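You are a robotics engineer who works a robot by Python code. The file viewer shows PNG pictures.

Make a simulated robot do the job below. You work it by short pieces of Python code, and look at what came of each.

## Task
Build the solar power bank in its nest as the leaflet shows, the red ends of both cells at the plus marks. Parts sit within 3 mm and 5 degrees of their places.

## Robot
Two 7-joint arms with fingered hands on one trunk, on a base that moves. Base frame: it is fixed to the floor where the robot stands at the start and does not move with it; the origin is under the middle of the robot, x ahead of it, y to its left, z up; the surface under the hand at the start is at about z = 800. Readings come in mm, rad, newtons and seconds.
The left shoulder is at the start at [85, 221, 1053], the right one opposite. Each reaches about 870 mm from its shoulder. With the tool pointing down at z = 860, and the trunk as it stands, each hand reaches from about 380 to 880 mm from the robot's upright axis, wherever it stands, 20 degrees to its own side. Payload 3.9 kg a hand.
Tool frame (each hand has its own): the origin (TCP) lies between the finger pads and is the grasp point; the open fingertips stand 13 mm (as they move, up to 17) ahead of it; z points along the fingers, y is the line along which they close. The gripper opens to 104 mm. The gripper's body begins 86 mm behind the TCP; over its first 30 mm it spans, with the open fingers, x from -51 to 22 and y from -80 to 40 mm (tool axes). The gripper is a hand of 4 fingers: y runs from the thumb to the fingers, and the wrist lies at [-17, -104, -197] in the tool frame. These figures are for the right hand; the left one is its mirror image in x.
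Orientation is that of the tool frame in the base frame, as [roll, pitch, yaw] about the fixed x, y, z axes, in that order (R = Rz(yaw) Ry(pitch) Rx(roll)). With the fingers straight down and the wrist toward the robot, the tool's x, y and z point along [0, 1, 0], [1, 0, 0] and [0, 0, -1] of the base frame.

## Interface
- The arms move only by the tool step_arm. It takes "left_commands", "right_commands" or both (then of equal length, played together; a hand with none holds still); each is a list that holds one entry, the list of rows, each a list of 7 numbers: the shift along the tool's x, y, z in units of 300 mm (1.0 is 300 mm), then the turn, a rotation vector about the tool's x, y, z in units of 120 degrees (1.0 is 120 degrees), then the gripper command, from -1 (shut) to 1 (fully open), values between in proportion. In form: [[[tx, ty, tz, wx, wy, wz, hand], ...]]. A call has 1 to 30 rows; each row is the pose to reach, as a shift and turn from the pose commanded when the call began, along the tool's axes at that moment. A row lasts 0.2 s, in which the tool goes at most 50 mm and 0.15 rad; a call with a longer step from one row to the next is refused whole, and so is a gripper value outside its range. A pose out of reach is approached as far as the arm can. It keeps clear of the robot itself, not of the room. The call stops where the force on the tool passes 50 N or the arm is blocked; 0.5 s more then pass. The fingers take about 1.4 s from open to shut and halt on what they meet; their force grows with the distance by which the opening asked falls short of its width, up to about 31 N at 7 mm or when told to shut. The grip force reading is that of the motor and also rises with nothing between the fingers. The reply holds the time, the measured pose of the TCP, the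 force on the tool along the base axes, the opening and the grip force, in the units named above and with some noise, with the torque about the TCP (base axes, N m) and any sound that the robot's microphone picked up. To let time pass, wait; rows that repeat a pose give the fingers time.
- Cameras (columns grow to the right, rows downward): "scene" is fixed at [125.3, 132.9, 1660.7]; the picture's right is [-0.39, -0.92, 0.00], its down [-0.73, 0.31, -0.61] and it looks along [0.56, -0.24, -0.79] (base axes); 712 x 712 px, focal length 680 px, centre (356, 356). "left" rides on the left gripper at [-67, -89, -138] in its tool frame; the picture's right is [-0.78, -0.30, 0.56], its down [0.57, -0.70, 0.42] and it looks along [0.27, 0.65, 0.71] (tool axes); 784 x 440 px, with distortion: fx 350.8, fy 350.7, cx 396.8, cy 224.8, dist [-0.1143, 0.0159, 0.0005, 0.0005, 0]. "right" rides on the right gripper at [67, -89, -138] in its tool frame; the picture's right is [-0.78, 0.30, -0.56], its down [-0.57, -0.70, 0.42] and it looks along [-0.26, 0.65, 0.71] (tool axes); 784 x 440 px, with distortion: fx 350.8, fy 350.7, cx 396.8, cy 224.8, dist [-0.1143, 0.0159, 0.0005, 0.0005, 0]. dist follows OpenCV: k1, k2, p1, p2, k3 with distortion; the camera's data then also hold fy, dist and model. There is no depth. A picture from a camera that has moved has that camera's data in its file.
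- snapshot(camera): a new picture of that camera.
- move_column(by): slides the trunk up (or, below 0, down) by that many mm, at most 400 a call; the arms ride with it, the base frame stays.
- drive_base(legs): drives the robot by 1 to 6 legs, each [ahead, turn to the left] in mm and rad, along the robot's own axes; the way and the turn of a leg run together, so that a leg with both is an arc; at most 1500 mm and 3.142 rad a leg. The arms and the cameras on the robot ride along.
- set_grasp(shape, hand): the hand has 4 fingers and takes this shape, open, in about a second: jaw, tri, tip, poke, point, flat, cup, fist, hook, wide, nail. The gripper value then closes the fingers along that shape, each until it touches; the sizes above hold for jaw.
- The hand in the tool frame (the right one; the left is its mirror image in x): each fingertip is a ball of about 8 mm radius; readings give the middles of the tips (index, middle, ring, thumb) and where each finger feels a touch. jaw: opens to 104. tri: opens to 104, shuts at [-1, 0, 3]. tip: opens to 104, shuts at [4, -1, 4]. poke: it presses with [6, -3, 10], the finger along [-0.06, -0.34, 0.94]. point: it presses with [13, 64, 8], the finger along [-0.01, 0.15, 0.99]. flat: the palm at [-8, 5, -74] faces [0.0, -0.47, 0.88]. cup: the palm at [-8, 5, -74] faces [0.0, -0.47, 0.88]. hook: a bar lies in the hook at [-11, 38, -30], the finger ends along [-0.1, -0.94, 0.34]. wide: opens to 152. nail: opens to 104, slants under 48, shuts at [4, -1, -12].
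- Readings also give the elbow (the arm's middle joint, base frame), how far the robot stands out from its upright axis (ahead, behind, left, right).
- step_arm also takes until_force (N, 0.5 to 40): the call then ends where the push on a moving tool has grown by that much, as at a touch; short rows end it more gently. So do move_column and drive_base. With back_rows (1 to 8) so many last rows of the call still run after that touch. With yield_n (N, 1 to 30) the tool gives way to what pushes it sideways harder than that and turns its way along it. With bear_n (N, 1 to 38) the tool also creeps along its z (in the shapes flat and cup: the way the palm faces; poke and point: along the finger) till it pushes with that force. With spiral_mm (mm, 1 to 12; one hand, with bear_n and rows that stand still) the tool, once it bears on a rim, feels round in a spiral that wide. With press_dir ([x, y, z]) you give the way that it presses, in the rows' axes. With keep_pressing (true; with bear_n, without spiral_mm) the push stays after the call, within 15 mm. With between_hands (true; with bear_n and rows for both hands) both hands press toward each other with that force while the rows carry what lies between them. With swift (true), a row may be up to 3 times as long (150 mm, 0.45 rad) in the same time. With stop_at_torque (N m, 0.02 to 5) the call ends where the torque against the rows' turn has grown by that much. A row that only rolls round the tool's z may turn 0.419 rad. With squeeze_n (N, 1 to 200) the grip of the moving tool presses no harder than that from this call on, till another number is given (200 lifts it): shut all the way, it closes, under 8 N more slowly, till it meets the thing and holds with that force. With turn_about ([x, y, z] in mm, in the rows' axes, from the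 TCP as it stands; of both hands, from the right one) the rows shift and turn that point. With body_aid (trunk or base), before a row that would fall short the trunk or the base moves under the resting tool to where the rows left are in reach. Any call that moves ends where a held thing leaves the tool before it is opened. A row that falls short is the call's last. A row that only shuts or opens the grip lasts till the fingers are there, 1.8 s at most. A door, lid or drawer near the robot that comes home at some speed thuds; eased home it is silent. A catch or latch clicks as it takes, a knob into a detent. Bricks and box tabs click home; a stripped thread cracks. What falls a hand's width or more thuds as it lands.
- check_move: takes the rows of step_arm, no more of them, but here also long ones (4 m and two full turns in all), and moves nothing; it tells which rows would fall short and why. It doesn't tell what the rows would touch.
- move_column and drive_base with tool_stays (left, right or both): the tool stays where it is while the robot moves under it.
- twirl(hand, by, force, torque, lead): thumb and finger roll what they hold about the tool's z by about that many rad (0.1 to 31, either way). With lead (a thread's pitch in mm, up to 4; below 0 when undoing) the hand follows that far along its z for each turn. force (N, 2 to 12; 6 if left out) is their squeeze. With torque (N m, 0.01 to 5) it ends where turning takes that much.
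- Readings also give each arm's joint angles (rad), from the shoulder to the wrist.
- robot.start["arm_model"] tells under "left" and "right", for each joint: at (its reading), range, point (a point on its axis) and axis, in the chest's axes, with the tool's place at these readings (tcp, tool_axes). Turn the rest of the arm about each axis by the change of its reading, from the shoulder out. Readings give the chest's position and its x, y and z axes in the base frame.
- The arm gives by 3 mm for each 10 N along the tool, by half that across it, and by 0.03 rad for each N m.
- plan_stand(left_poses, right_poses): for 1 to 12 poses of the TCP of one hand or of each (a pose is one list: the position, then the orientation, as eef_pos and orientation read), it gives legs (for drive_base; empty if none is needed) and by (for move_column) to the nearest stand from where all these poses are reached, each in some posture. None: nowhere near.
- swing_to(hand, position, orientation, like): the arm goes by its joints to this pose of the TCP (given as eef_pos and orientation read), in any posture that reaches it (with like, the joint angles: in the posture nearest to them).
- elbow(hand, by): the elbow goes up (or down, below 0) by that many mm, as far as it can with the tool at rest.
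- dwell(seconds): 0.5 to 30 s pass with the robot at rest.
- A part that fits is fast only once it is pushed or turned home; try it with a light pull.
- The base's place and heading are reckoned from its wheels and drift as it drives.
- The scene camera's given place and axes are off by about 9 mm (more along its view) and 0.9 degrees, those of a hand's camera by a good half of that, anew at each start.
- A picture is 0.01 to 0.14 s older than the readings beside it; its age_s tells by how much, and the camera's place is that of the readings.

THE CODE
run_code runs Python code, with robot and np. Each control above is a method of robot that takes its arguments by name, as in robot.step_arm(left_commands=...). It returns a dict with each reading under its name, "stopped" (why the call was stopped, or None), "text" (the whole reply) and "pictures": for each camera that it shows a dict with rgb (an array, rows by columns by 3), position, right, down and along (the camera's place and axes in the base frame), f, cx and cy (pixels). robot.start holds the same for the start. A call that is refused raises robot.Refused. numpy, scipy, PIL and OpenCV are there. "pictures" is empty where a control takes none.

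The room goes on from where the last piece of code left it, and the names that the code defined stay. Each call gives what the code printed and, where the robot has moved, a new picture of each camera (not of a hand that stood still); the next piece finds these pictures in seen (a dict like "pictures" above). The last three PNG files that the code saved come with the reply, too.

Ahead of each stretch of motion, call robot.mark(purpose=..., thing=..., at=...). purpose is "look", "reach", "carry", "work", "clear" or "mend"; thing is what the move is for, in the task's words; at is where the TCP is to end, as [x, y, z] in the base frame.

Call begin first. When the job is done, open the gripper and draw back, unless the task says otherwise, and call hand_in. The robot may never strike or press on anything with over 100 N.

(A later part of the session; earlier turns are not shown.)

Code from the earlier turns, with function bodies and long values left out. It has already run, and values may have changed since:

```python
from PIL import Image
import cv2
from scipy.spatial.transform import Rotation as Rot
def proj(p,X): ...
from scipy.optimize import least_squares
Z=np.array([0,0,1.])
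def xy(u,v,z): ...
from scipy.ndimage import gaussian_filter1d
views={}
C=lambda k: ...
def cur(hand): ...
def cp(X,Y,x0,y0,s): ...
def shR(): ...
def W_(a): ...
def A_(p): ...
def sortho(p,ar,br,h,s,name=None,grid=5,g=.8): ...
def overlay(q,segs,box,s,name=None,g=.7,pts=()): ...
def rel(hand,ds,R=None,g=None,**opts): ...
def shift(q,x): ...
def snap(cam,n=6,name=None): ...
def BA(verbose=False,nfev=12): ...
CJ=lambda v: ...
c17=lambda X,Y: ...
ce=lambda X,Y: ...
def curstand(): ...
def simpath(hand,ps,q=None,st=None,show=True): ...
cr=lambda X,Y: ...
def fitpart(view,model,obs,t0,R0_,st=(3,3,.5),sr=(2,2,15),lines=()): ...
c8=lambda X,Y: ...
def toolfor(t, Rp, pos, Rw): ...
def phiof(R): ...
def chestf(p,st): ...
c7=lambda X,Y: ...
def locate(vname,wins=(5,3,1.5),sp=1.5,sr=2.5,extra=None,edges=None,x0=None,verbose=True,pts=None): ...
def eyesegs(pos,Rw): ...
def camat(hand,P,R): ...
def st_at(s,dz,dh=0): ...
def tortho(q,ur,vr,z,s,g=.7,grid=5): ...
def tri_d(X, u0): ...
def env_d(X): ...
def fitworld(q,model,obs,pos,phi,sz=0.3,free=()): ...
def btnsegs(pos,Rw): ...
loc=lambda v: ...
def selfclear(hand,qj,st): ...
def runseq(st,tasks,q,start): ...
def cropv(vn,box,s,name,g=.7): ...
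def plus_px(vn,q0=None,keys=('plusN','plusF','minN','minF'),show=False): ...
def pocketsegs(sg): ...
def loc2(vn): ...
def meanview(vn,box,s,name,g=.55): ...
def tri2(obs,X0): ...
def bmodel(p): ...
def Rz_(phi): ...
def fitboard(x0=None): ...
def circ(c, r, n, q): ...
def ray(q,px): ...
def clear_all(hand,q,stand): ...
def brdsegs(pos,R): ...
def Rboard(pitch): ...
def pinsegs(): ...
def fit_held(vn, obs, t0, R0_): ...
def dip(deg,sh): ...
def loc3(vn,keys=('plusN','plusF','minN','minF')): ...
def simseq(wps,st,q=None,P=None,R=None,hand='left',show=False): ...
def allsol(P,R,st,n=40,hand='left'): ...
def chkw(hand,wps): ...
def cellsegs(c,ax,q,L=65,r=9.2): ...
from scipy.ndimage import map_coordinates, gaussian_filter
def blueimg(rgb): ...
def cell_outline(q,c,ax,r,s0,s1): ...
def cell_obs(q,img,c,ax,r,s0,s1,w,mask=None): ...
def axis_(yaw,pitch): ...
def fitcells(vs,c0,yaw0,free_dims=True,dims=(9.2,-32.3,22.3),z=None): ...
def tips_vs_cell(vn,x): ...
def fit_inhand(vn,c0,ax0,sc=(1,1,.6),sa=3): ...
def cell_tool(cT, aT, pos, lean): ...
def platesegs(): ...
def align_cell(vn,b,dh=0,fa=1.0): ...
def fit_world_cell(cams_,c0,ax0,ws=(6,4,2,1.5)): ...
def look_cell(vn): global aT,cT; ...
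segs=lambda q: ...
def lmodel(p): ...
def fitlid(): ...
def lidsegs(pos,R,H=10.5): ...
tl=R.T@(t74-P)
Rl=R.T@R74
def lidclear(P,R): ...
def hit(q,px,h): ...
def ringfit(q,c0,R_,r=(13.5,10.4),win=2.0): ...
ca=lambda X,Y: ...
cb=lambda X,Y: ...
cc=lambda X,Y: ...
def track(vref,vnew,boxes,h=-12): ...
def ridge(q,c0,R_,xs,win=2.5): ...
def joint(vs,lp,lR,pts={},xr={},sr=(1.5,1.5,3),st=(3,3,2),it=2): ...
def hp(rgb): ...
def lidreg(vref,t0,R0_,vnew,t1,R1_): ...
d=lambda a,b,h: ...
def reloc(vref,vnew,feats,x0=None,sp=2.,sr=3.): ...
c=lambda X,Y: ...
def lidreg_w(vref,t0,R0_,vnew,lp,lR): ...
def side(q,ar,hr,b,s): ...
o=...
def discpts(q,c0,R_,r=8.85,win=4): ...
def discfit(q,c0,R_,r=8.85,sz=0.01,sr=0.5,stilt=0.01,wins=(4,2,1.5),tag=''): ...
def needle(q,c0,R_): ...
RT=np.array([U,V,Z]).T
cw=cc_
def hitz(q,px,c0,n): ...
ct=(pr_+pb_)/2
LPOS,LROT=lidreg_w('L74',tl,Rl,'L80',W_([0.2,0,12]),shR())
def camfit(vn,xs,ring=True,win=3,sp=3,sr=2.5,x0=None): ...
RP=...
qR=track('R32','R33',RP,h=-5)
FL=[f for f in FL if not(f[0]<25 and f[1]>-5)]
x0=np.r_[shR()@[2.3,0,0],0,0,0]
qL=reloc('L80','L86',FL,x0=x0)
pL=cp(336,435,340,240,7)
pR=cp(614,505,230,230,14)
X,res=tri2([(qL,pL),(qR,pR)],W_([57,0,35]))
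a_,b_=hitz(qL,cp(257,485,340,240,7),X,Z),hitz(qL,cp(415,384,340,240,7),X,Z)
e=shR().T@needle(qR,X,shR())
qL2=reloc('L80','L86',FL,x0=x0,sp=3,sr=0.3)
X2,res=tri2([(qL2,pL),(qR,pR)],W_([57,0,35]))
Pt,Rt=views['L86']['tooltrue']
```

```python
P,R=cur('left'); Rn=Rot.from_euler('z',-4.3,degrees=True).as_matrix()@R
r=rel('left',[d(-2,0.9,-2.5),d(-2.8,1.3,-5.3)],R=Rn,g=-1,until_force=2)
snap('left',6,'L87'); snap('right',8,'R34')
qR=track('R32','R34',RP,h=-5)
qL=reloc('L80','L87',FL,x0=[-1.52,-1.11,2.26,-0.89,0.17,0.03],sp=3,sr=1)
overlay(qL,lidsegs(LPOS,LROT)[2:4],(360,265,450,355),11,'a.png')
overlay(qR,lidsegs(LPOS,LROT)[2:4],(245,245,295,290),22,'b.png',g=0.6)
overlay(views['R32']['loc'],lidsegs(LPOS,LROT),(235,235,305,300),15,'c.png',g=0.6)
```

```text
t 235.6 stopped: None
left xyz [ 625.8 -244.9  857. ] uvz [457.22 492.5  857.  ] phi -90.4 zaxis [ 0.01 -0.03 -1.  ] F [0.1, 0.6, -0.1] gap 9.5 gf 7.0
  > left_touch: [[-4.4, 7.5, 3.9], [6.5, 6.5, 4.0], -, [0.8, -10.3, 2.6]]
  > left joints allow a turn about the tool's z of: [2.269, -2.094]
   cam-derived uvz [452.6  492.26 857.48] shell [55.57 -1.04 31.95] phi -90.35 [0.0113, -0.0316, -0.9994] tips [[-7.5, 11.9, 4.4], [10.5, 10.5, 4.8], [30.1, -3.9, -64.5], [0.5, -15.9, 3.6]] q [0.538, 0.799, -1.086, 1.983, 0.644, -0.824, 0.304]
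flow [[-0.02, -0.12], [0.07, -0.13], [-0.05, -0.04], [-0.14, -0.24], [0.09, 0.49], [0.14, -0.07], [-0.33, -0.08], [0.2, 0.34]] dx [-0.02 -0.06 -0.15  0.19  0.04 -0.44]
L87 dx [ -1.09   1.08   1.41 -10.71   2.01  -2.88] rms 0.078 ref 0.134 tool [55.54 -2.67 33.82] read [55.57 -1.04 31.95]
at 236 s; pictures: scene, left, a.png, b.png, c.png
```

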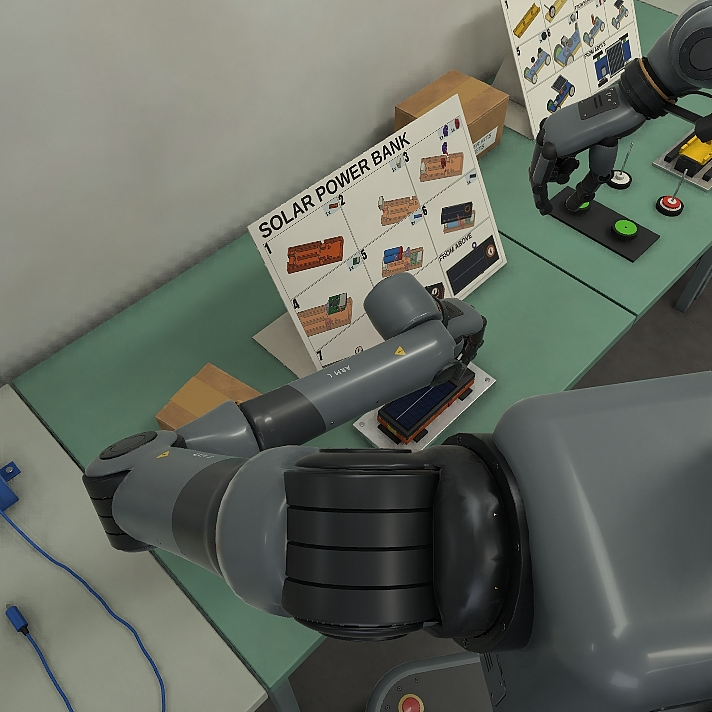

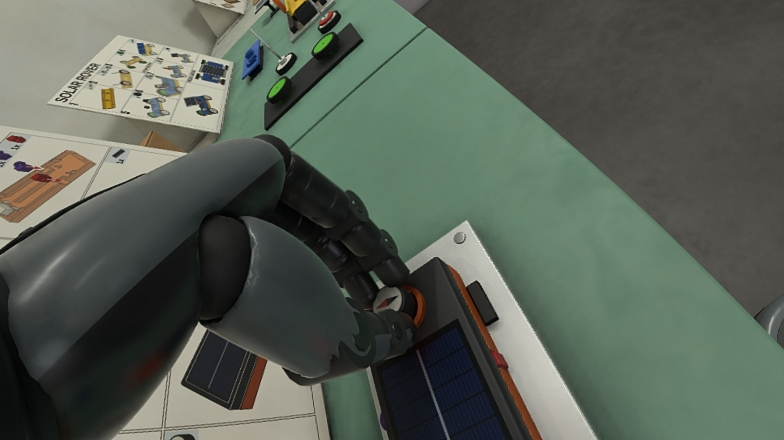

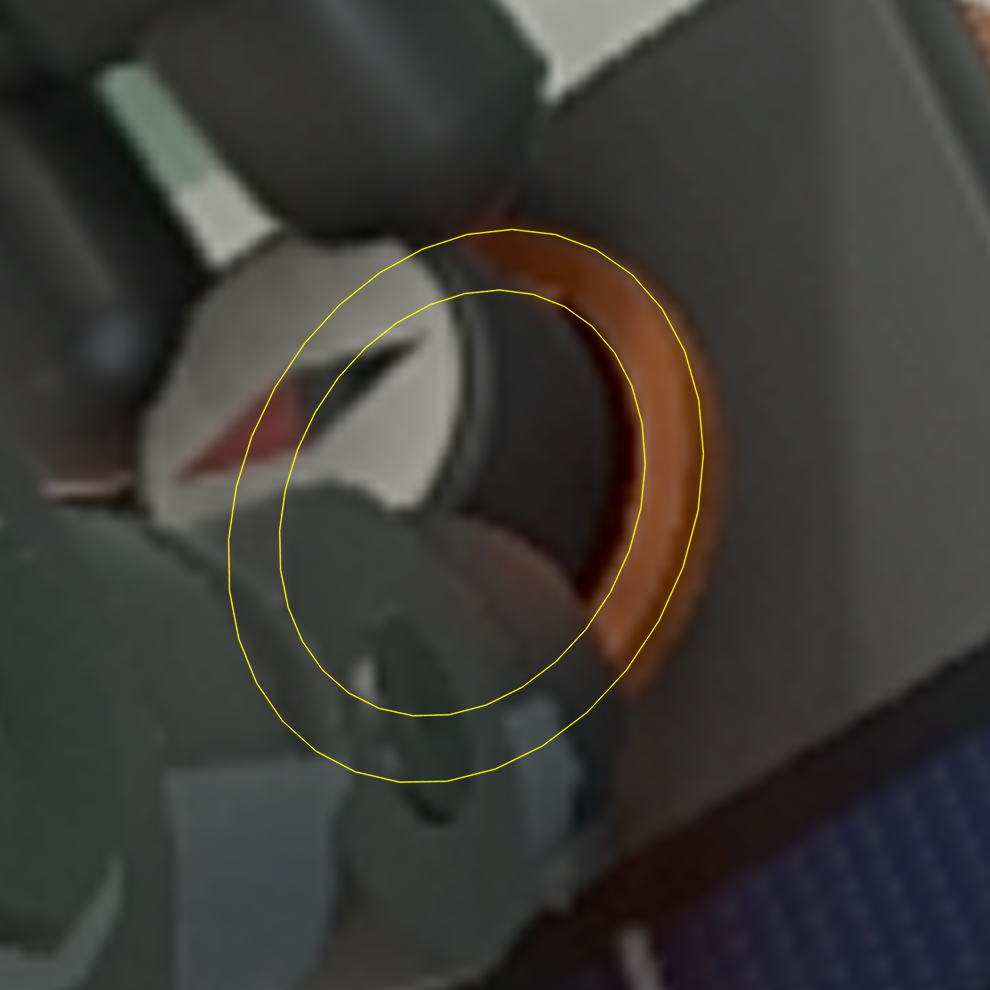

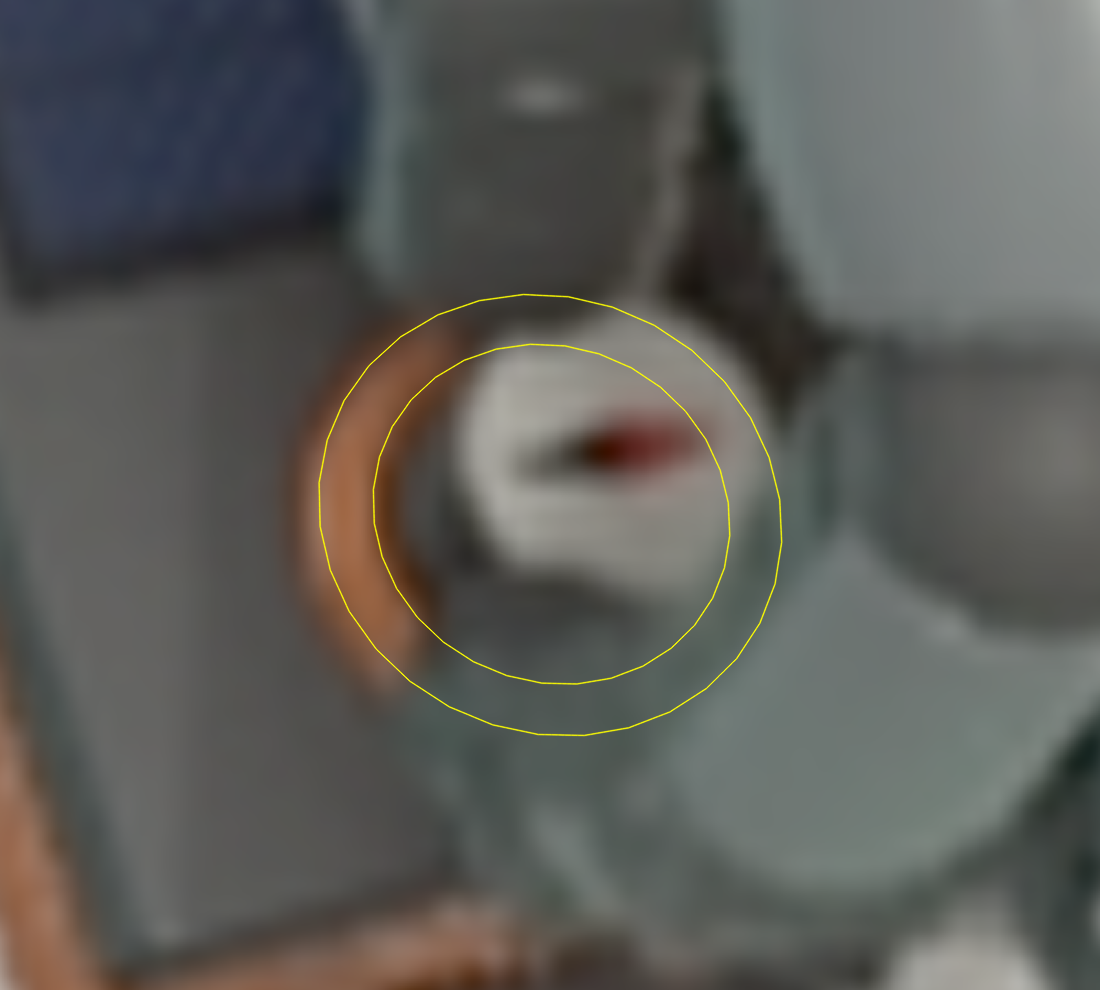

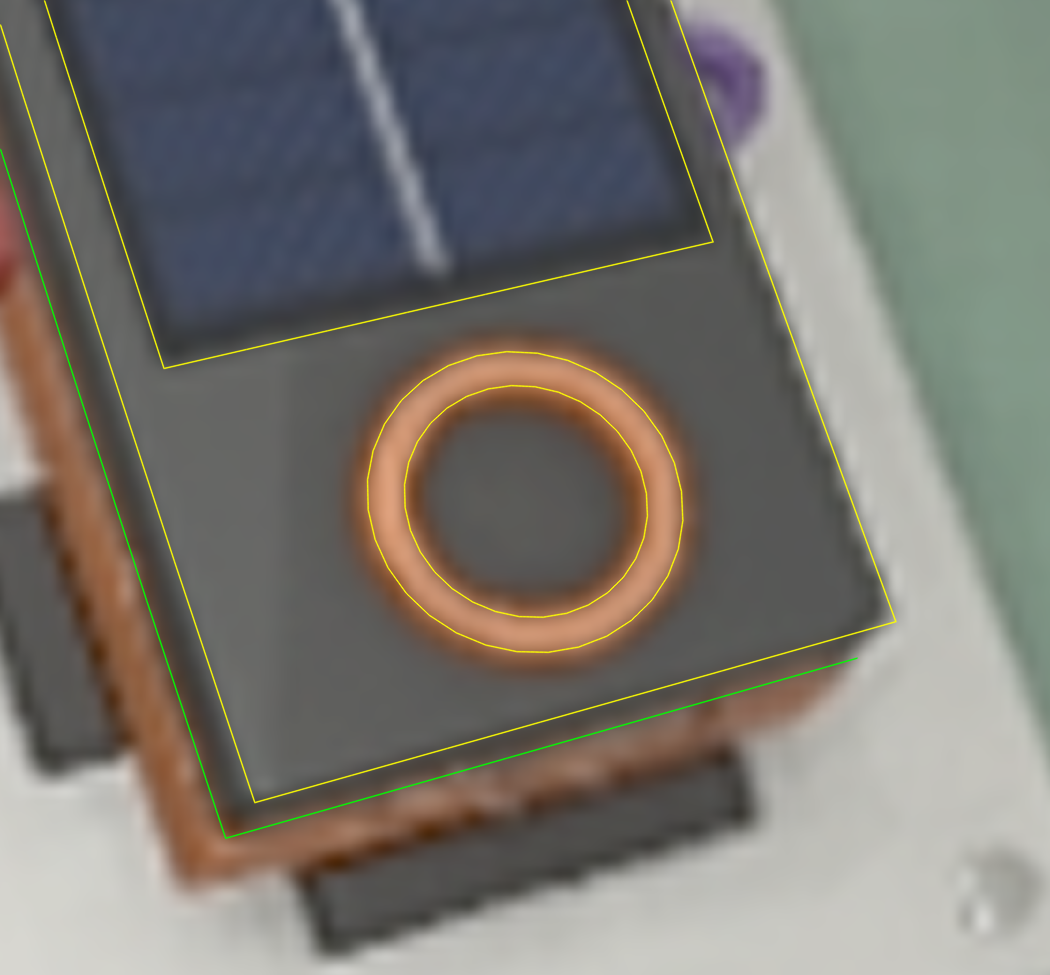

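```python
for off in ((0,0),(8,10)):
    pL=cp(301+off[0],410+off[1],360,265,11); pR=cp(618,449,245,245,22)
    X,res=tri2([(qL,pL),(qR,pR)],W_([57,0,28])); print(A_(X),res)
    for h in (27,28,29,30): print('  h',h,hit(qL,pL,h),hit(qR,pR,h))
a_,b_=hitz(qL,cp(175,484,360,265,11),X,Z),hitz(qL,cp(428,335,360,265,11),X,Z); e=shR().T@(a_-b_); print(np.linalg.norm(e),np.degrees(np.arctan2(-e[0],e[1])))
e=shR().T@needle(qR,X,shR()); print('needle R',np.degrees(np.arctan2(-e[0],e[1])))
# bottom silhouette of the compass, projected on the ring-top plane
for p in ((545,295),(590,350),(615,420),(617,490),(600,560)): 
    v=hit(qL,cp(p[0]+8,p[1]+10,360,265,11),15)-A_(LPOS+LROT@[56.8,0,3]); print(v.round(1),np.hypot(*v[:2]).round(2))
```

```text
[57.6   0.01 27.36] [-0.    0.   -0.01  0.  ]
  h 27 [57.86  0.2  27.  ] [57.5   0.17 27.  ]
  h 28 [57.15 -0.32 28.  ] [57.77 -0.23 28.  ]
  h 29 [56.45 -0.84 29.  ] [58.03 -0.62 29.  ]
  h 30 [55.75 -1.35 30.  ] [58.3  -1.01 30.  ]
[57.43  0.19 26.61] [-0.04  0.02 -0.09  0.05]
  h 27 [57.16 -0.04 27.  ] [57.5   0.17 27.  ]
  h 28 [56.46 -0.55 28.  ] [57.77 -0.23 28.  ]
  h 29 [55.76 -1.07 29.  ] [58.03 -0.62 29.  ]
  h 30 [55.06 -1.58 30.  ] [58.3  -1.01 30.  ]
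14.678830451353761 -3.3861843013993713
needle R 5.00118621419779
[ 6.2 -8.1 -0. ] 10.21
[ 2.2 -9.3 -0. ] 9.54
[-1.8 -9.2 -0. ] 9.38
[-5. -8. -0.] 9.48
[-7.6 -6.  -0. ] 9.74
at 236 s; pictures: none, as the robot has not moved
```

```python
def needlefit(q,c0,R_,ang0,L=7.1,Wn=1.85):
    img=np.log(q['rgb'][...,1].astype(np.float32)+10); x=np.array([0,0,np.radians(ang0)])
    def pts(x,pm): 
        Rr=np.array([[np.cos(x[2]),-np.sin(x[2])],[np.sin(x[2]),np.cos(x[2])]]); p=pm@Rr.T+x[:2]; return c0+np.c_[p,0*p[:,0]]@R_.T
    PM=[];NM=[]
    for sx in (1,-1):
        for sy in (1,-1):
            for t in np.linspace(.15,.75,7): PM.append([sx*Wn*(1-t),sy*L*t]); n=np.array([sx*L,sy*Wn]); NM.append(n/np.linalg.norm(n))
    PM=np.array(PM);NM=np.array(NM)
    for w in (2,1.2,1):
        u=proj(q,pts(x,PM)); N=proj(q,pts(x,PM+.2*NM))-u; N/=np.linalg.norm(N,axis=1)[:,None]; D=[]
        for ui,n in zip(u,N):
            tt=np.arange(-w-1,w+1.01,.1); pp=ui+tt[:,None]*n; g_=gaussian_filter1d(map_coordinates(img,[pp[:,1],pp[:,0]],order=3),4,order=1); D.append(ui+tt[np.argmax(np.where(abs(tt)<=w,g_,-9))]*n)
        D=np.array(D); s=least_squares(lambda y:((proj(q,pts(y[:3],PM+y[3]*NM))-D)*N).sum(1)/.3,np.r_[x,0],loss='soft_l1'); x=s.x[:3]
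    return x[:2].round(2),round(np.degrees(x[2]),1),np.sqrt(np.mean(s.fun**2)).round(2)
print(needlefit(qL,W_(hit(qL,cp(301,410,360,265,11),27.5)),shR(),0))
print(needlefit(views['L86']['loc'],W_(hit(views['L86']['loc'],cp(336,435,340,240,7),33)),shR(),4))
print(needlefit(C('L81'),cw,RT,-55.6),needlefit(C('L51'),xy(19.01,449.11,810),RT,-55.6))
```

```text
(array([0.13, 0.32]), np.float64(-3.7), np.float64(0.44))
(array([0.06, 0.29]), np.float64(2.7), np.float64(0.49))
(array([0.19, 0.07]), np.float64(-55.2), np.float64(0.31)) (array([-0.01,  0.02]), np.float64(-55.7), np.float64(0.47))
at 236 s; pictures: none, as the robot has not moved
```

```python
P,R=cur('left'); Rn=Rot.from_euler('z',3.0,degrees=True).as_matrix()@R
r=rel('left',[d(-0.3,-0.1,-z) for z in (1,2.5,4,5.5,7,8.5)],R=Rn,g=-1,until_force=4)
snap('left',6,'L88'); snap('right',8,'R35')
qR=track('R32','R35',RP,h=-5)
qL=reloc('L80','L88',FL,x0=[-1.52,-1.11,2.26,-0.89,0.17,0.03],sp=3,sr=2)
overlay(qL,lidsegs(LPOS,LROT)[2:4],(360,265,450,355),11,'a.png')
overlay(qR,lidsegs(LPOS,LROT)[2:4],(245,245,295,290),22,'b.png',g=0.6)
```

```text
t 237.1 stopped: stopped in row 5 (left hand): the force on the tool changed by as much as was asked; the commanded pose now lies on the row's line, as far along as the tool got
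left xyz [ 627.3 -244.6  855. ] uvz [457.49 494.   855.  ] phi -87.7 zaxis [ 0.01 -0.03 -1.  ] F [-0.7, -1.2, 1.4] gap 9.8 gf 6.9
  > left_touch: [[-4.6, 7.0, 3.9], [6.9, 6.8, 3.9], -, [1.2, -10.5, 2.9]]
  > left joints allow a turn about the tool's z of: [2.443, -2.094]
  > stopped in row 5 (left hand): the force on the tool changed by as much as was asked; the commanded pose now lies on the row's line, as far along as the tool got
   cam-derived uvz [452.99 493.93 855.61] shell [55.97  0.62 30.09] phi -87.56 [0.0131, -0.0311, -0.9994] tips [[-7.5, 11.9, 4.4], [10.5, 10.5, 4.8], [30.1, -3.9, -64.5], [0.5, -15.9, 3.6]] q [0.511, 0.782, -1.075, 1.981, 0.583, -0.841, 0.36]
flow [[0.13, -0.14], [0.19, -0.15], [0.05, 0.09], [-0.28, -0.1], [0.57, 0.75], [0.41, 0.19], [-0.2, -0.25], [0.11, 0.46]] dx [-0.11  0.03 -0.18  0.14  0.03 -0.11]
L88 dx [ -3.54   1.31  -0.63 -14.7   -8.23  -7.37] rms 0.091 ref 0.134 tool [56.1  -2.56 31.1 ] read [55.97  0.62 30.09]
at 237 s; pictures: scene, a.png, b.png
```

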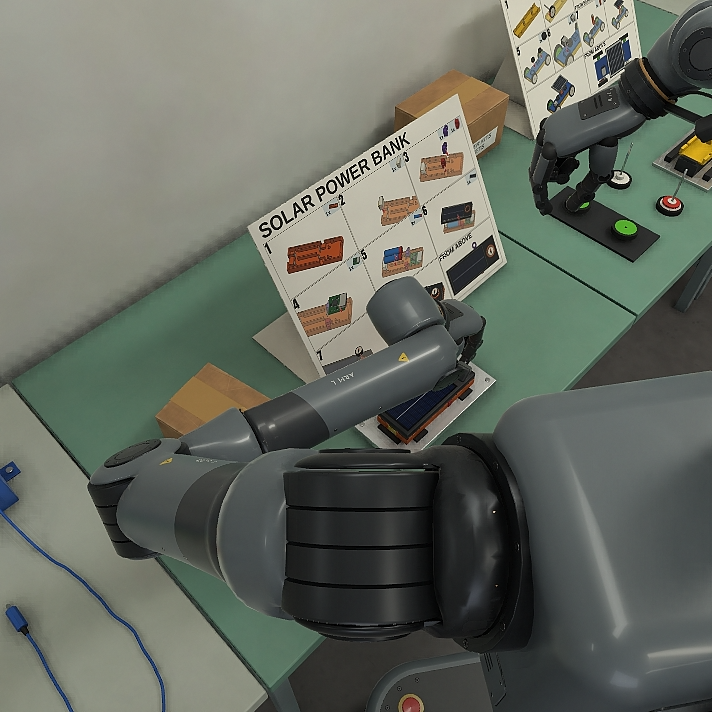

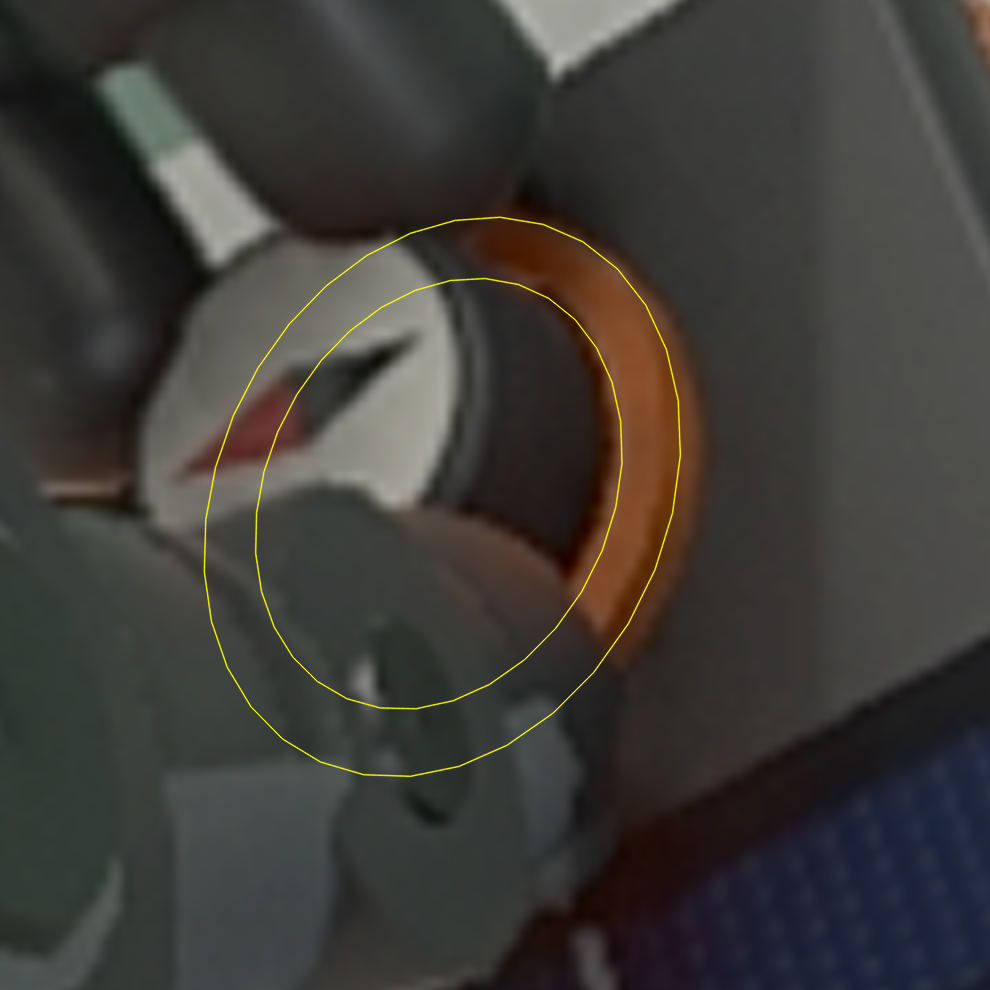

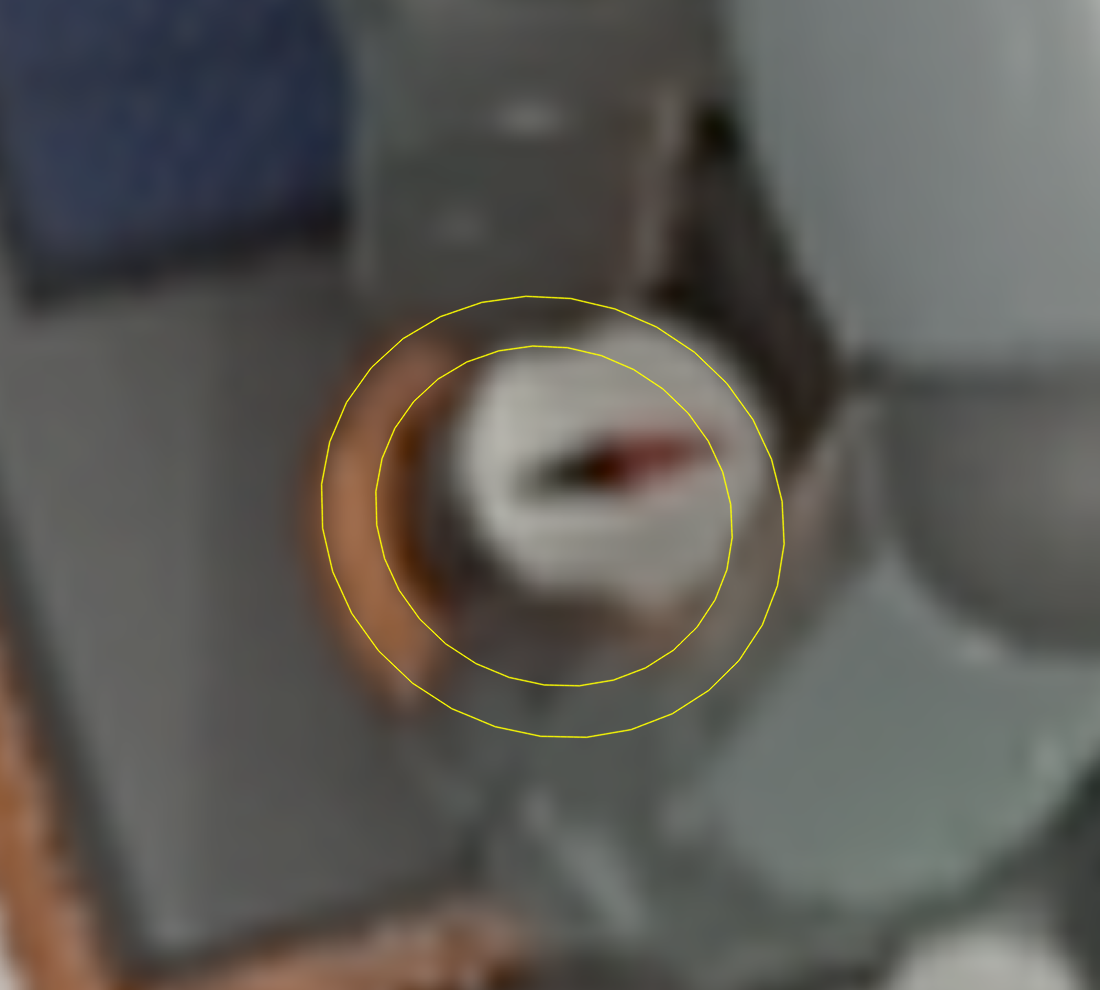

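```python
def lidloc(vn,x0=None,sp=3,sr=2.5):
    F=[(a,b,12.3,4.5) for a in (33,24,15,6,-3) for b in (-21,-12,-3,6,15) if not(a>30 and b>8)]+[(56.9+12*np.cos(t),12*np.sin(t),15,2.5) for t in np.radians(np.arange(-150,-50,15))]
    return reloc('L79',vn,F,x0=x0,sp=sp,sr=sr)
for v in ('L86','L87','L88'):
    qq=lidloc(v,x0=[-1.5,-1.1,2.2,0,0,0])
qL=views['L88']['loc']
overlay(qL,lidsegs(LPOS,LROT),(340,240,500,440),6,'a.png')
for v,vr,pl,pr in (('L87','R34',(301,410),(618,449)),('L88','R35',(300,407),(608,457))):
    pL=cp(*pl,360,265,11); pR=cp(*pr,245,245,22)
    X,res=tri2([(views[v]['loc'],pL),(views[vr]['loc'],pR)],W_([57,0,28])); print(v,A_(X),res)
    for h in (24,25,26,27,28): print('  h',h,hit(views[v]['loc'],pL,h),hit(views[vr]['loc'],pR,h))
ims=[sortho(views[v]['loc'],(38,78),(-20,20),15,14) for v in ('L79','L87','L88')]
ims2=[sortho(views[v]['loc'],(38,78),(-20,20),15,14) for v in ('R32','R34','R35')]
Image.fromarray(np.vstack([np.hstack(ims),np.hstack(ims2)])).save('b.png')
```

```text
L86 dx [-0.6  -1.6   0.37  2.62 -0.15  0.39] rms 0.091 ref 0.169 tool [58.7  -3.06 37.62] read [57.78 -2.09 37.37]
L87 dx [-1.37 -0.91  0.26  0.66 -2.52  2.47] rms 0.096 ref 0.169 tool [55.79 -2.1  32.42] read [55.57 -1.04 31.95]
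L88 dx [-2.91 -0.85  0.   -0.01 -2.47 -0.62] rms 0.103 ref 0.169 tool [55.85 -2.17 30.34] read [55.97  0.62 30.09]
L87 [57.38  0.34 26.54] [-0.  0. -0.  0.]
  h 24 [59.14  1.68 24.  ] [56.71  1.34 24.  ]
  h 25 [58.45  1.15 25.  ] [56.98  0.95 25.  ]
  h 26 [57.76  0.62 26.  ] [57.24  0.56 26.  ]
  h 27 [57.07  0.1  27.  ] [57.5   0.17 27.  ]
  h 28 [56.38 -0.43 28.  ] [57.77 -0.23 28.  ]
L88 [57.16  0.07 24.98] [-0.02  0.01 -0.04  0.02]
  h 24 [57.82  0.61 24.  ] [56.89  0.52 24.  ]
  h 25 [57.15  0.05 25.  ] [57.15  0.13 25.  ]
  h 26 [56.48 -0.51 26.  ] [57.41 -0.26 26.  ]
  h 27 [55.82 -1.06 27.  ] [57.68 -0.65 27.  ]
  h 28 [55.15 -1.62 28.  ] [57.94 -1.04 28.  ]
at 237 s; pictures: a.png, b.png
```

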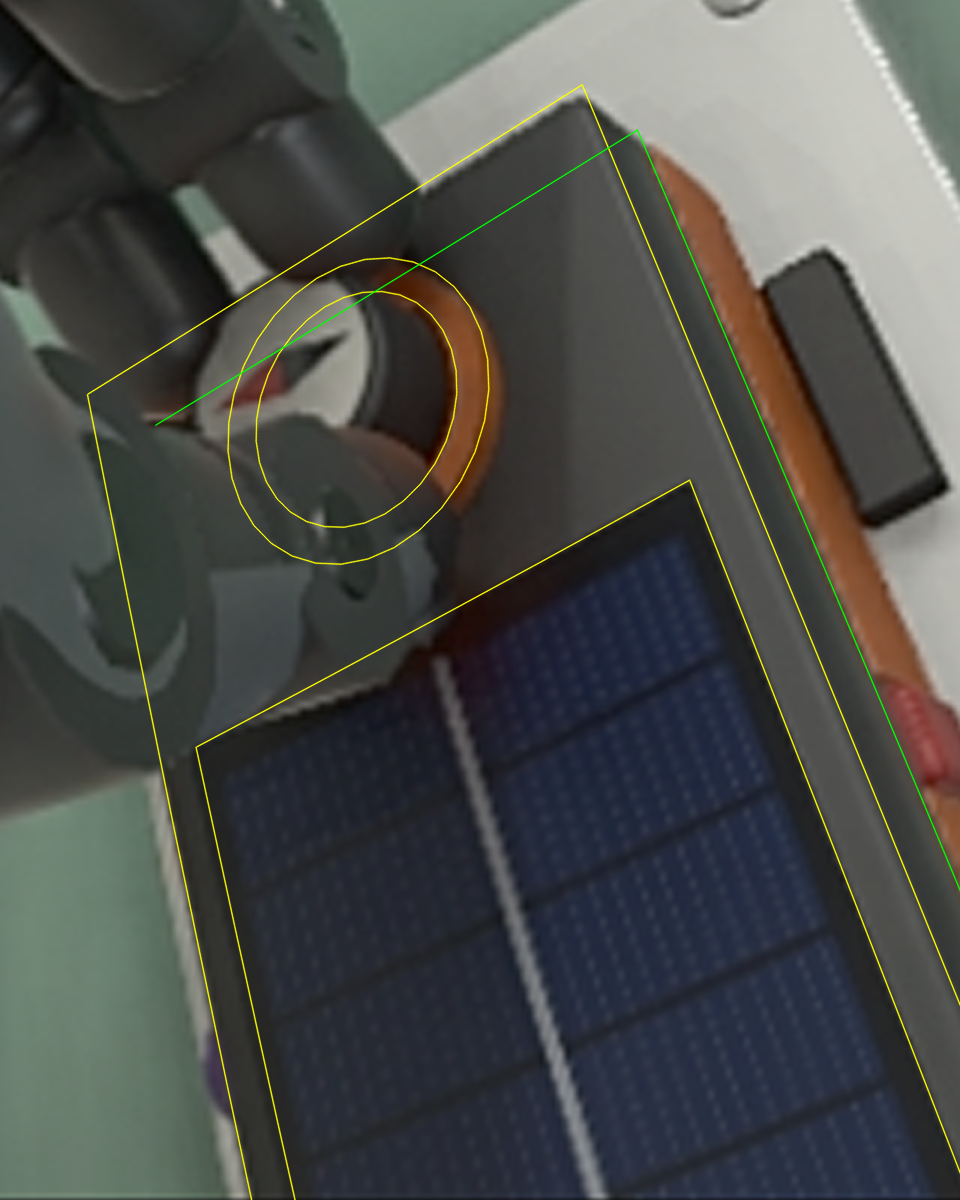

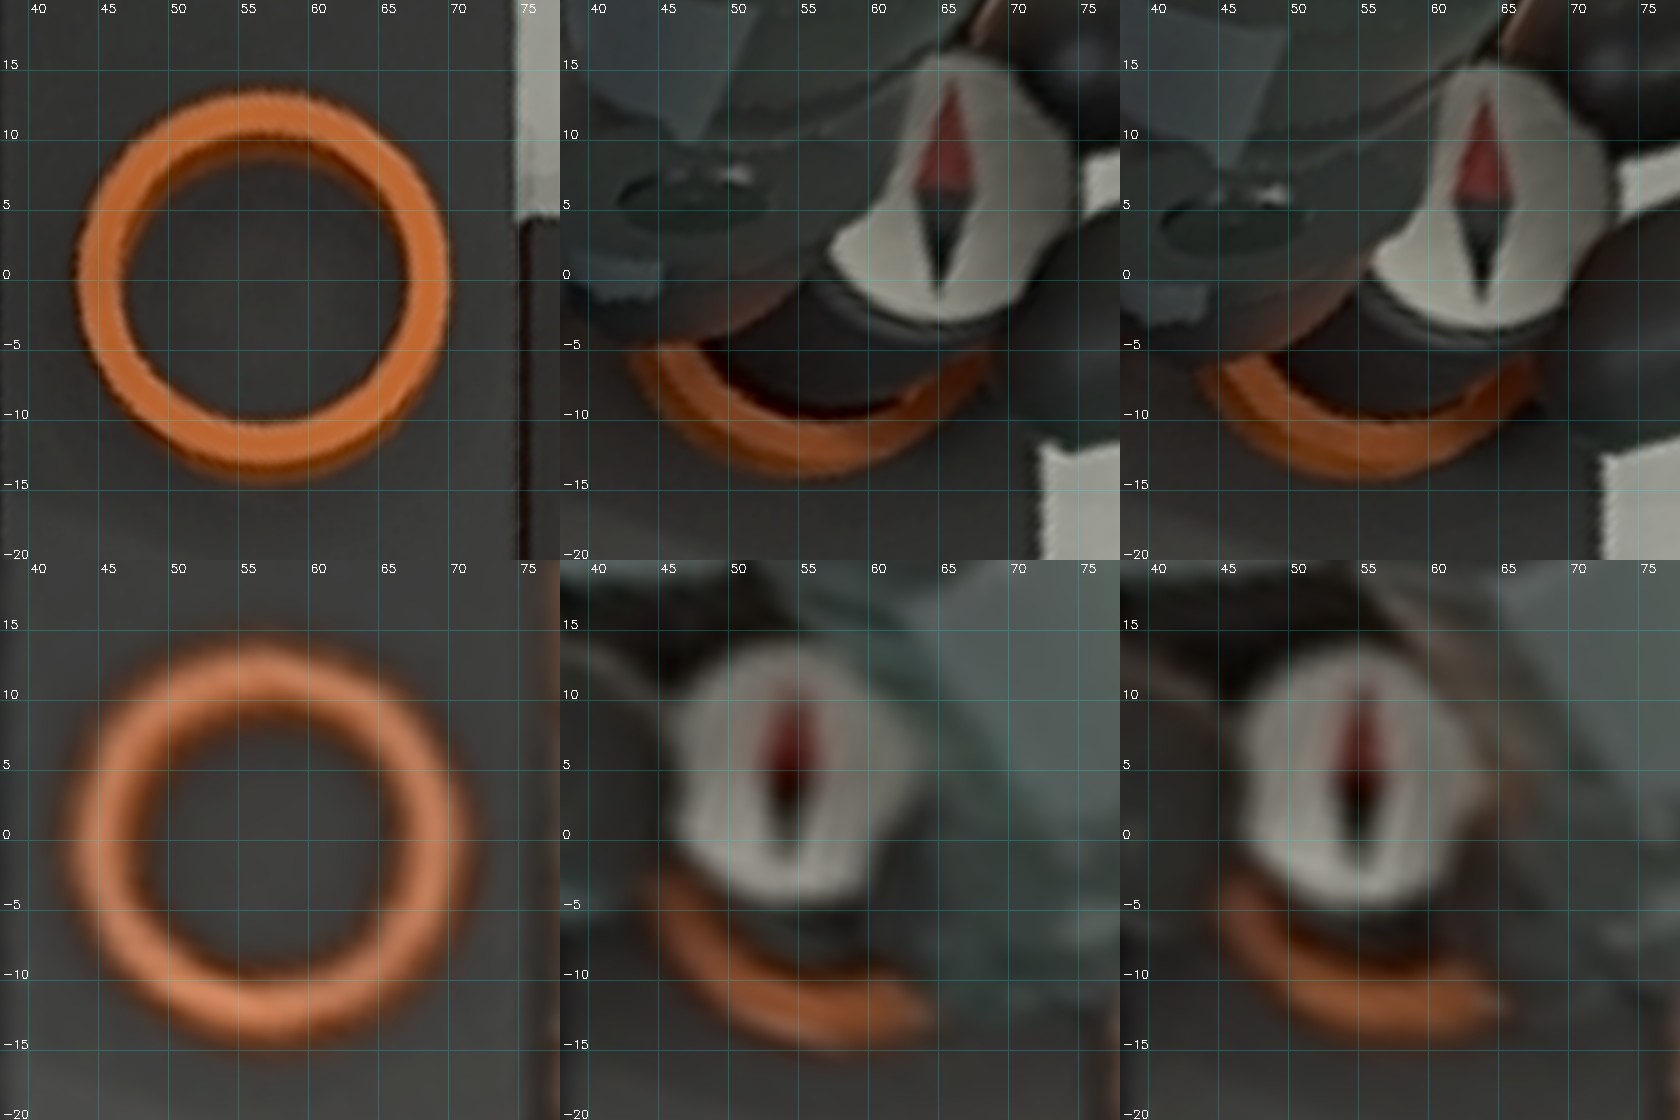

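```python
robot.mark(purpose='work',thing='compass',at=[round(float(x)) for x in W_([57,0,27])])
r=rel('left',[[0,0,0]]*5,g=-1,bear_n=11,spiral_mm=2)
print([l for l in r['text'].split('\n') if not l.startswith(('left_','right_'))])
snap('left',6,'L89'); snap('right',8,'R36')
qR=track('R32','R36',RP,h=-5)
qL=lidloc('L89',x0=[-2.9,-.85,0,0,0,0])
overlay(qL,lidsegs(LPOS,LROT)[2:4],(360,265,450,355),11,'a.png')
overlay(qR,lidsegs(LPOS,LROT)[2:4],(245,245,295,290),22,'b.png',g=0.6)
```

```text
t 238.9 stopped: stopped in row 5 (left hand): it sank and bears again, or is held from two sides; the commanded pose is now the measured one
left xyz [ 627.1 -245.1  854. ] uvz [457.88 493.64 854.  ] phi -87.9 zaxis [ 0.03 -0.04 -1.  ] F [-1.3, 1.1, 2.6] gap 10.2 gf 7.0
  > left_mean force: [-1.04, 0.44, 6.82]
  > left_touch: [[-4.6, 7.1, 4.2], [7.2, 7.4, 7.7], -, [0.8, -9.7, 3.6]]
  > right_mean force: [-0.17, -0.09, 0.09]
  > left joints allow a turn about the tool's z of: [2.443, -1.92]
  > the left tool went since the first touch: [0.3, -0.8, -0.5]
  > heard: snap
  > stopped in row 5 (left hand): it sank and bears again, or is held from two sides; the commanded pose is now the measured one
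   cam-derived uvz [453.56 492.29 852.7 ] shell [56.53 -1.02 27.18] phi -87.70 [0.0309, -0.0379, -0.9988] tips [[-7.5, 11.9, 4.4], [11.3, 11.3, 3.1], [30.1, -3.9, -64.5], [0.4, -16.6, 2.9]] q [0.501, 0.778, -1.077, 1.977, 0.557, -0.827, 0.36]
['time_s: 238.9', "left joints allow a turn about the tool's z of: [2.443, -1.92]", 'the left tool went since the first touch: [0.3, -0.8, -0.5]', 'trunk travel left (down, up): [-716.0, 224.0]', 'robot x, y, heading: [149.6, -137.8, -0.255]', 'stands out: [566.0, 241.0, 466.0, 496.0]', 'chest position: [149.7, -138.6, 1263.6]', 'chest axes: [[0.9682, -0.2503, 0.0005], [0.2503, 0.9682, -0.0002], [-0.0004, 0.0003, 1.0]]', 'heard: snap', 'stopped in row 5 (left hand): it sank and bears again, or is held from two sides; the commanded pose is now the measured one']
flow [[0.39, 0.27], [0.32, 0.25], [0.26, 0.31], [-0.06, 0.21], [1.35, 1.45], [1.0, 0.79], [0.44, -0.04], [0.1, 0.66]] dx [-0.2   0.48 -0.59  0.02  0.06  0.59]
L89 dx [-1.39  0.12  2.03 -0.23 -0.7  -2.55] rms 0.107 ref 0.169 tool [56.15 -2.42 29.29] read [56.53 -1.02 27.18]
at 239 s; pictures: scene, a.png, b.png
```

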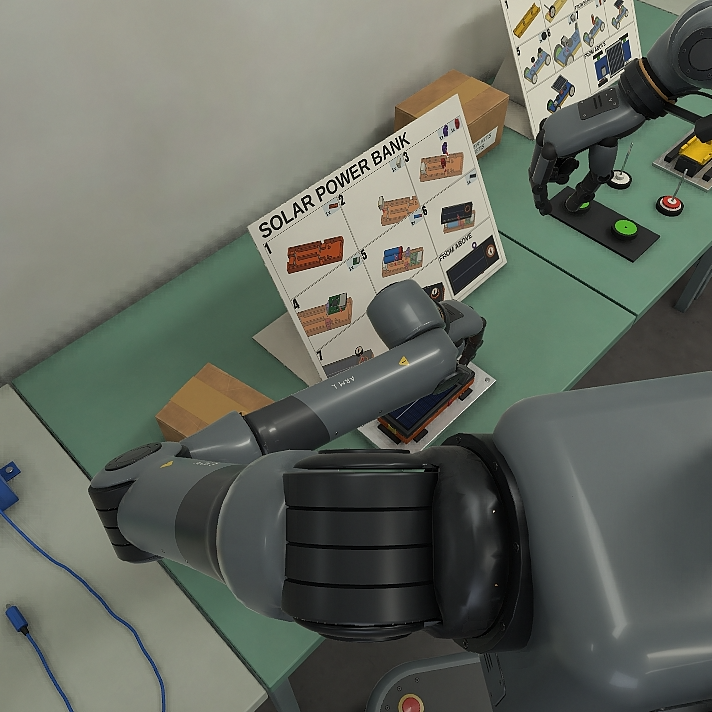

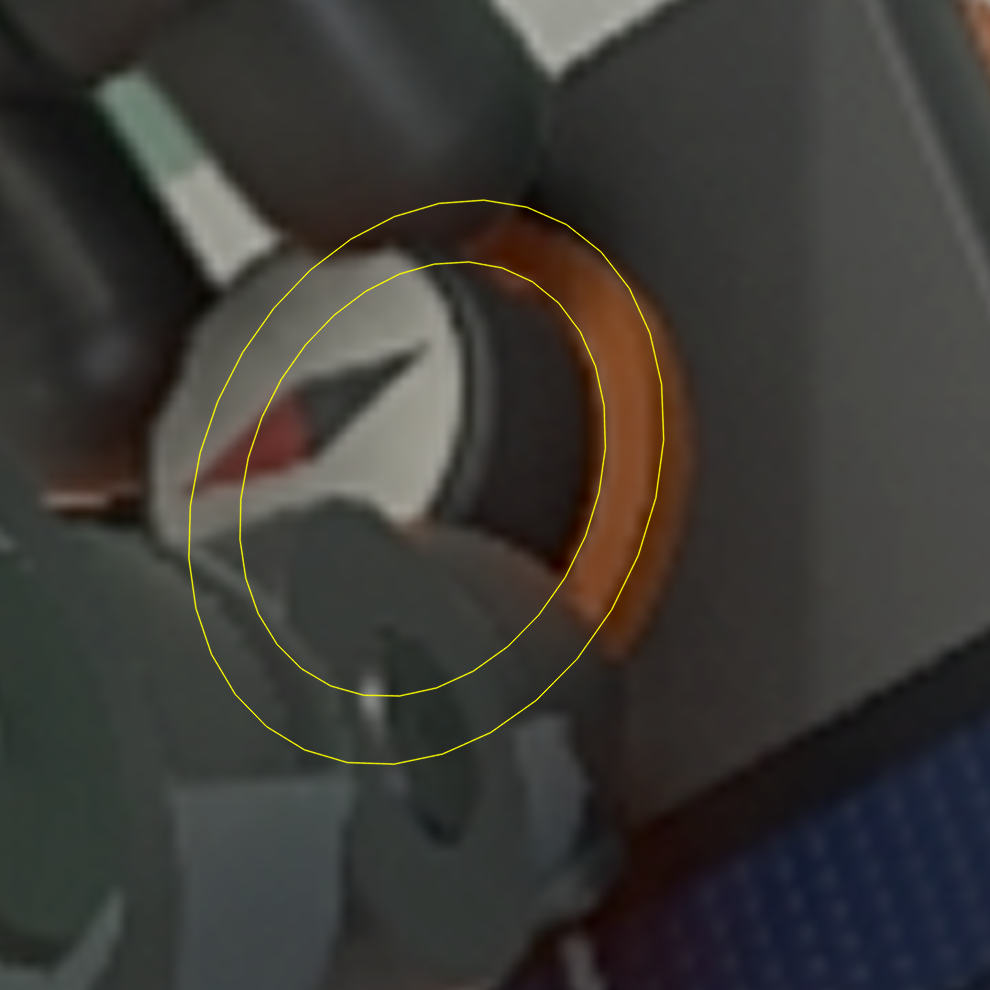

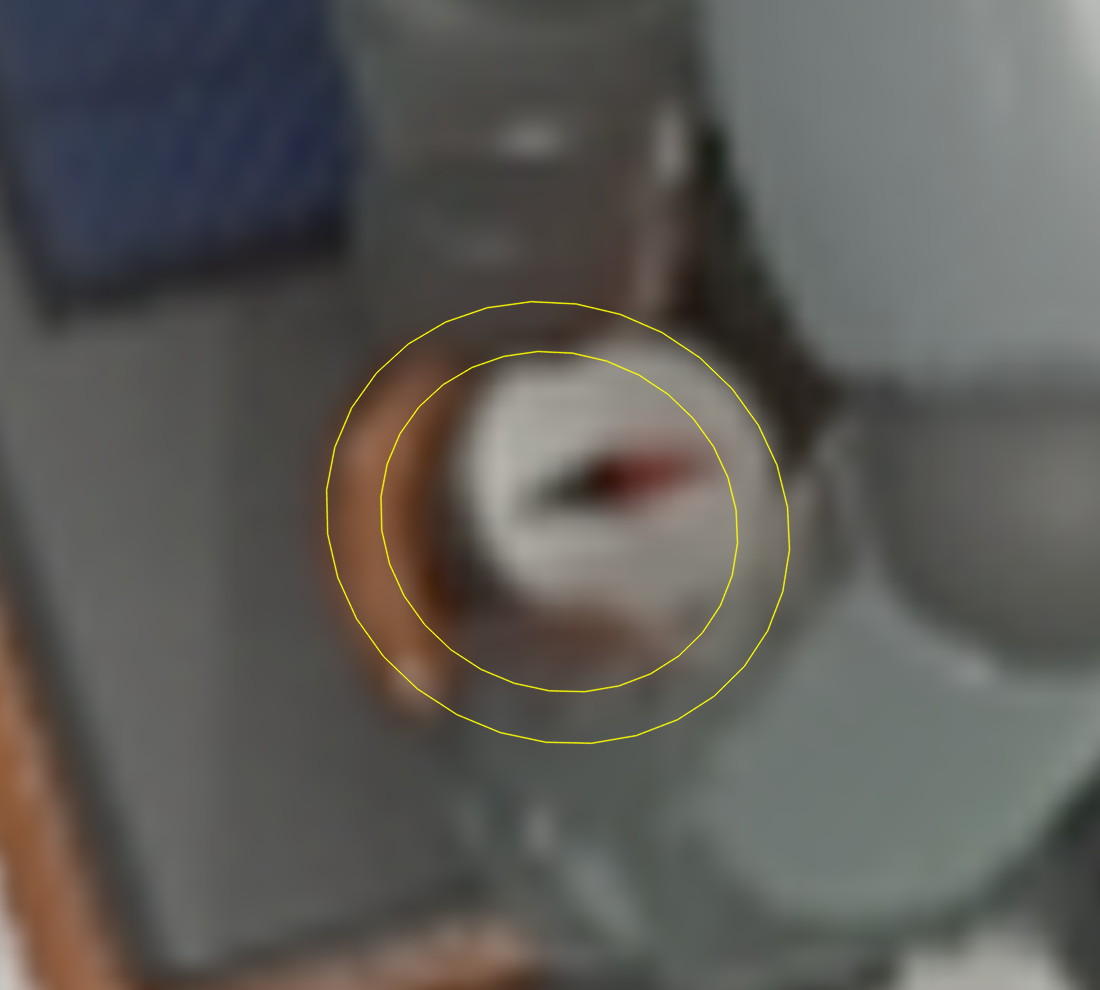

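```python
r=rel('left',[[0,0,1.2],[0,0,2.3],[0,0,2.8],[0,0,2.8],[0,0,2.8]],g=-1,until_force=6)
snap('left',8,'L90'); snap('right',8,'R37')
A=overlay(C('L89'),[],(370,215,530,400),5); B=overlay(C('L90'),[],(370,215,530,400),5)
Image.fromarray(np.hstack([A,B])).save('a.png')
a=cv2.cvtColor(views['L89']['rgb'].astype(np.uint8),cv2.COLOR_RGB2GRAY); b=cv2.cvtColor(views['L90']['rgb'].astype(np.uint8),cv2.COLOR_RGB2GRAY)
q=views['L89']['loc']
nm={'compass':[57,0,23],'ring':[57,-12,15],'lidcorner':[75,-29,12],'panelcorner':[37.4,-25,12.3],'shellcorner':[75,-29,-12.5],'button':[17,-31,-4],'rivet':[96,-40,-12.9],'block':[62.3,-37.9,-9.5],'block2':[39.7,-38.1,-9.5],'plate':[104.4,-50.6,-13.9]}
p0=proj(q,W_(np.array(list(nm.values()),float))).astype(np.float32).reshape(-1,1,2)
p1,st_,er=cv2.calcOpticalFlowPyrLK(a,b,p0,None,winSize=(11,11),maxLevel=1,criteria=(3,50,0.001))
for k,u,v in zip(nm,p0.reshape(-1,2),p1.reshape(-1,2)): print(k,u.round(0),(v-u).round(2))
```

```text
t 240.1 stopped: None
left xyz [ 626.9 -244.1  854.8] uvz [456.87 493.82 854.8 ] phi -87.9 zaxis [ 0.03 -0.04 -1.  ] F [-1.8, 1.1, -1.8] gap 10.1 gf 6.8
  > left_mean force: [-1.52, 1.14, -1.2]
  > left_touch: [[-4.9, 7.3, 4.0], [7.3, 5.6, 5.9], -, [0.4, -10.4, 2.9]]
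  > right_mean force: [0.05, -0.2, 0.2]
  > left joints allow a turn about the tool's z of: [2.443, -1.92]
   cam-derived uvz [454.07 493.74 854.34] shell [57.05  0.43 28.82] phi -87.73 [0.0292, -0.0364, -0.9989] tips [[-7.5, 11.9, 4.4], [10.5, 11.0, 4.5], [30.1, -3.9, -64.5], [0.4, -16.6, 2.9]] q [0.503, 0.78, -1.075, 1.979, 0.56, -0.831, 0.36]
compass [388. 303.] [0.2  0.37]
ring [416. 296.] [ 0.21 -0.12]
lidcorner [436. 254.] [0.31 0.26]
panelcorner [453. 320.] [0.14 0.53]
shellcorner [457. 271.] [0.53 0.31]
button [496. 361.] [-0.02  0.1 ]
rivet [460. 235.] [0.66 0.56]
block [476. 279.] [0.73 0.33]
block2 [494. 315.] [0.91 0.19]
plate [470. 216.] [ 0.59 -0.01]
at 240 s; pictures: scene, a.png
```

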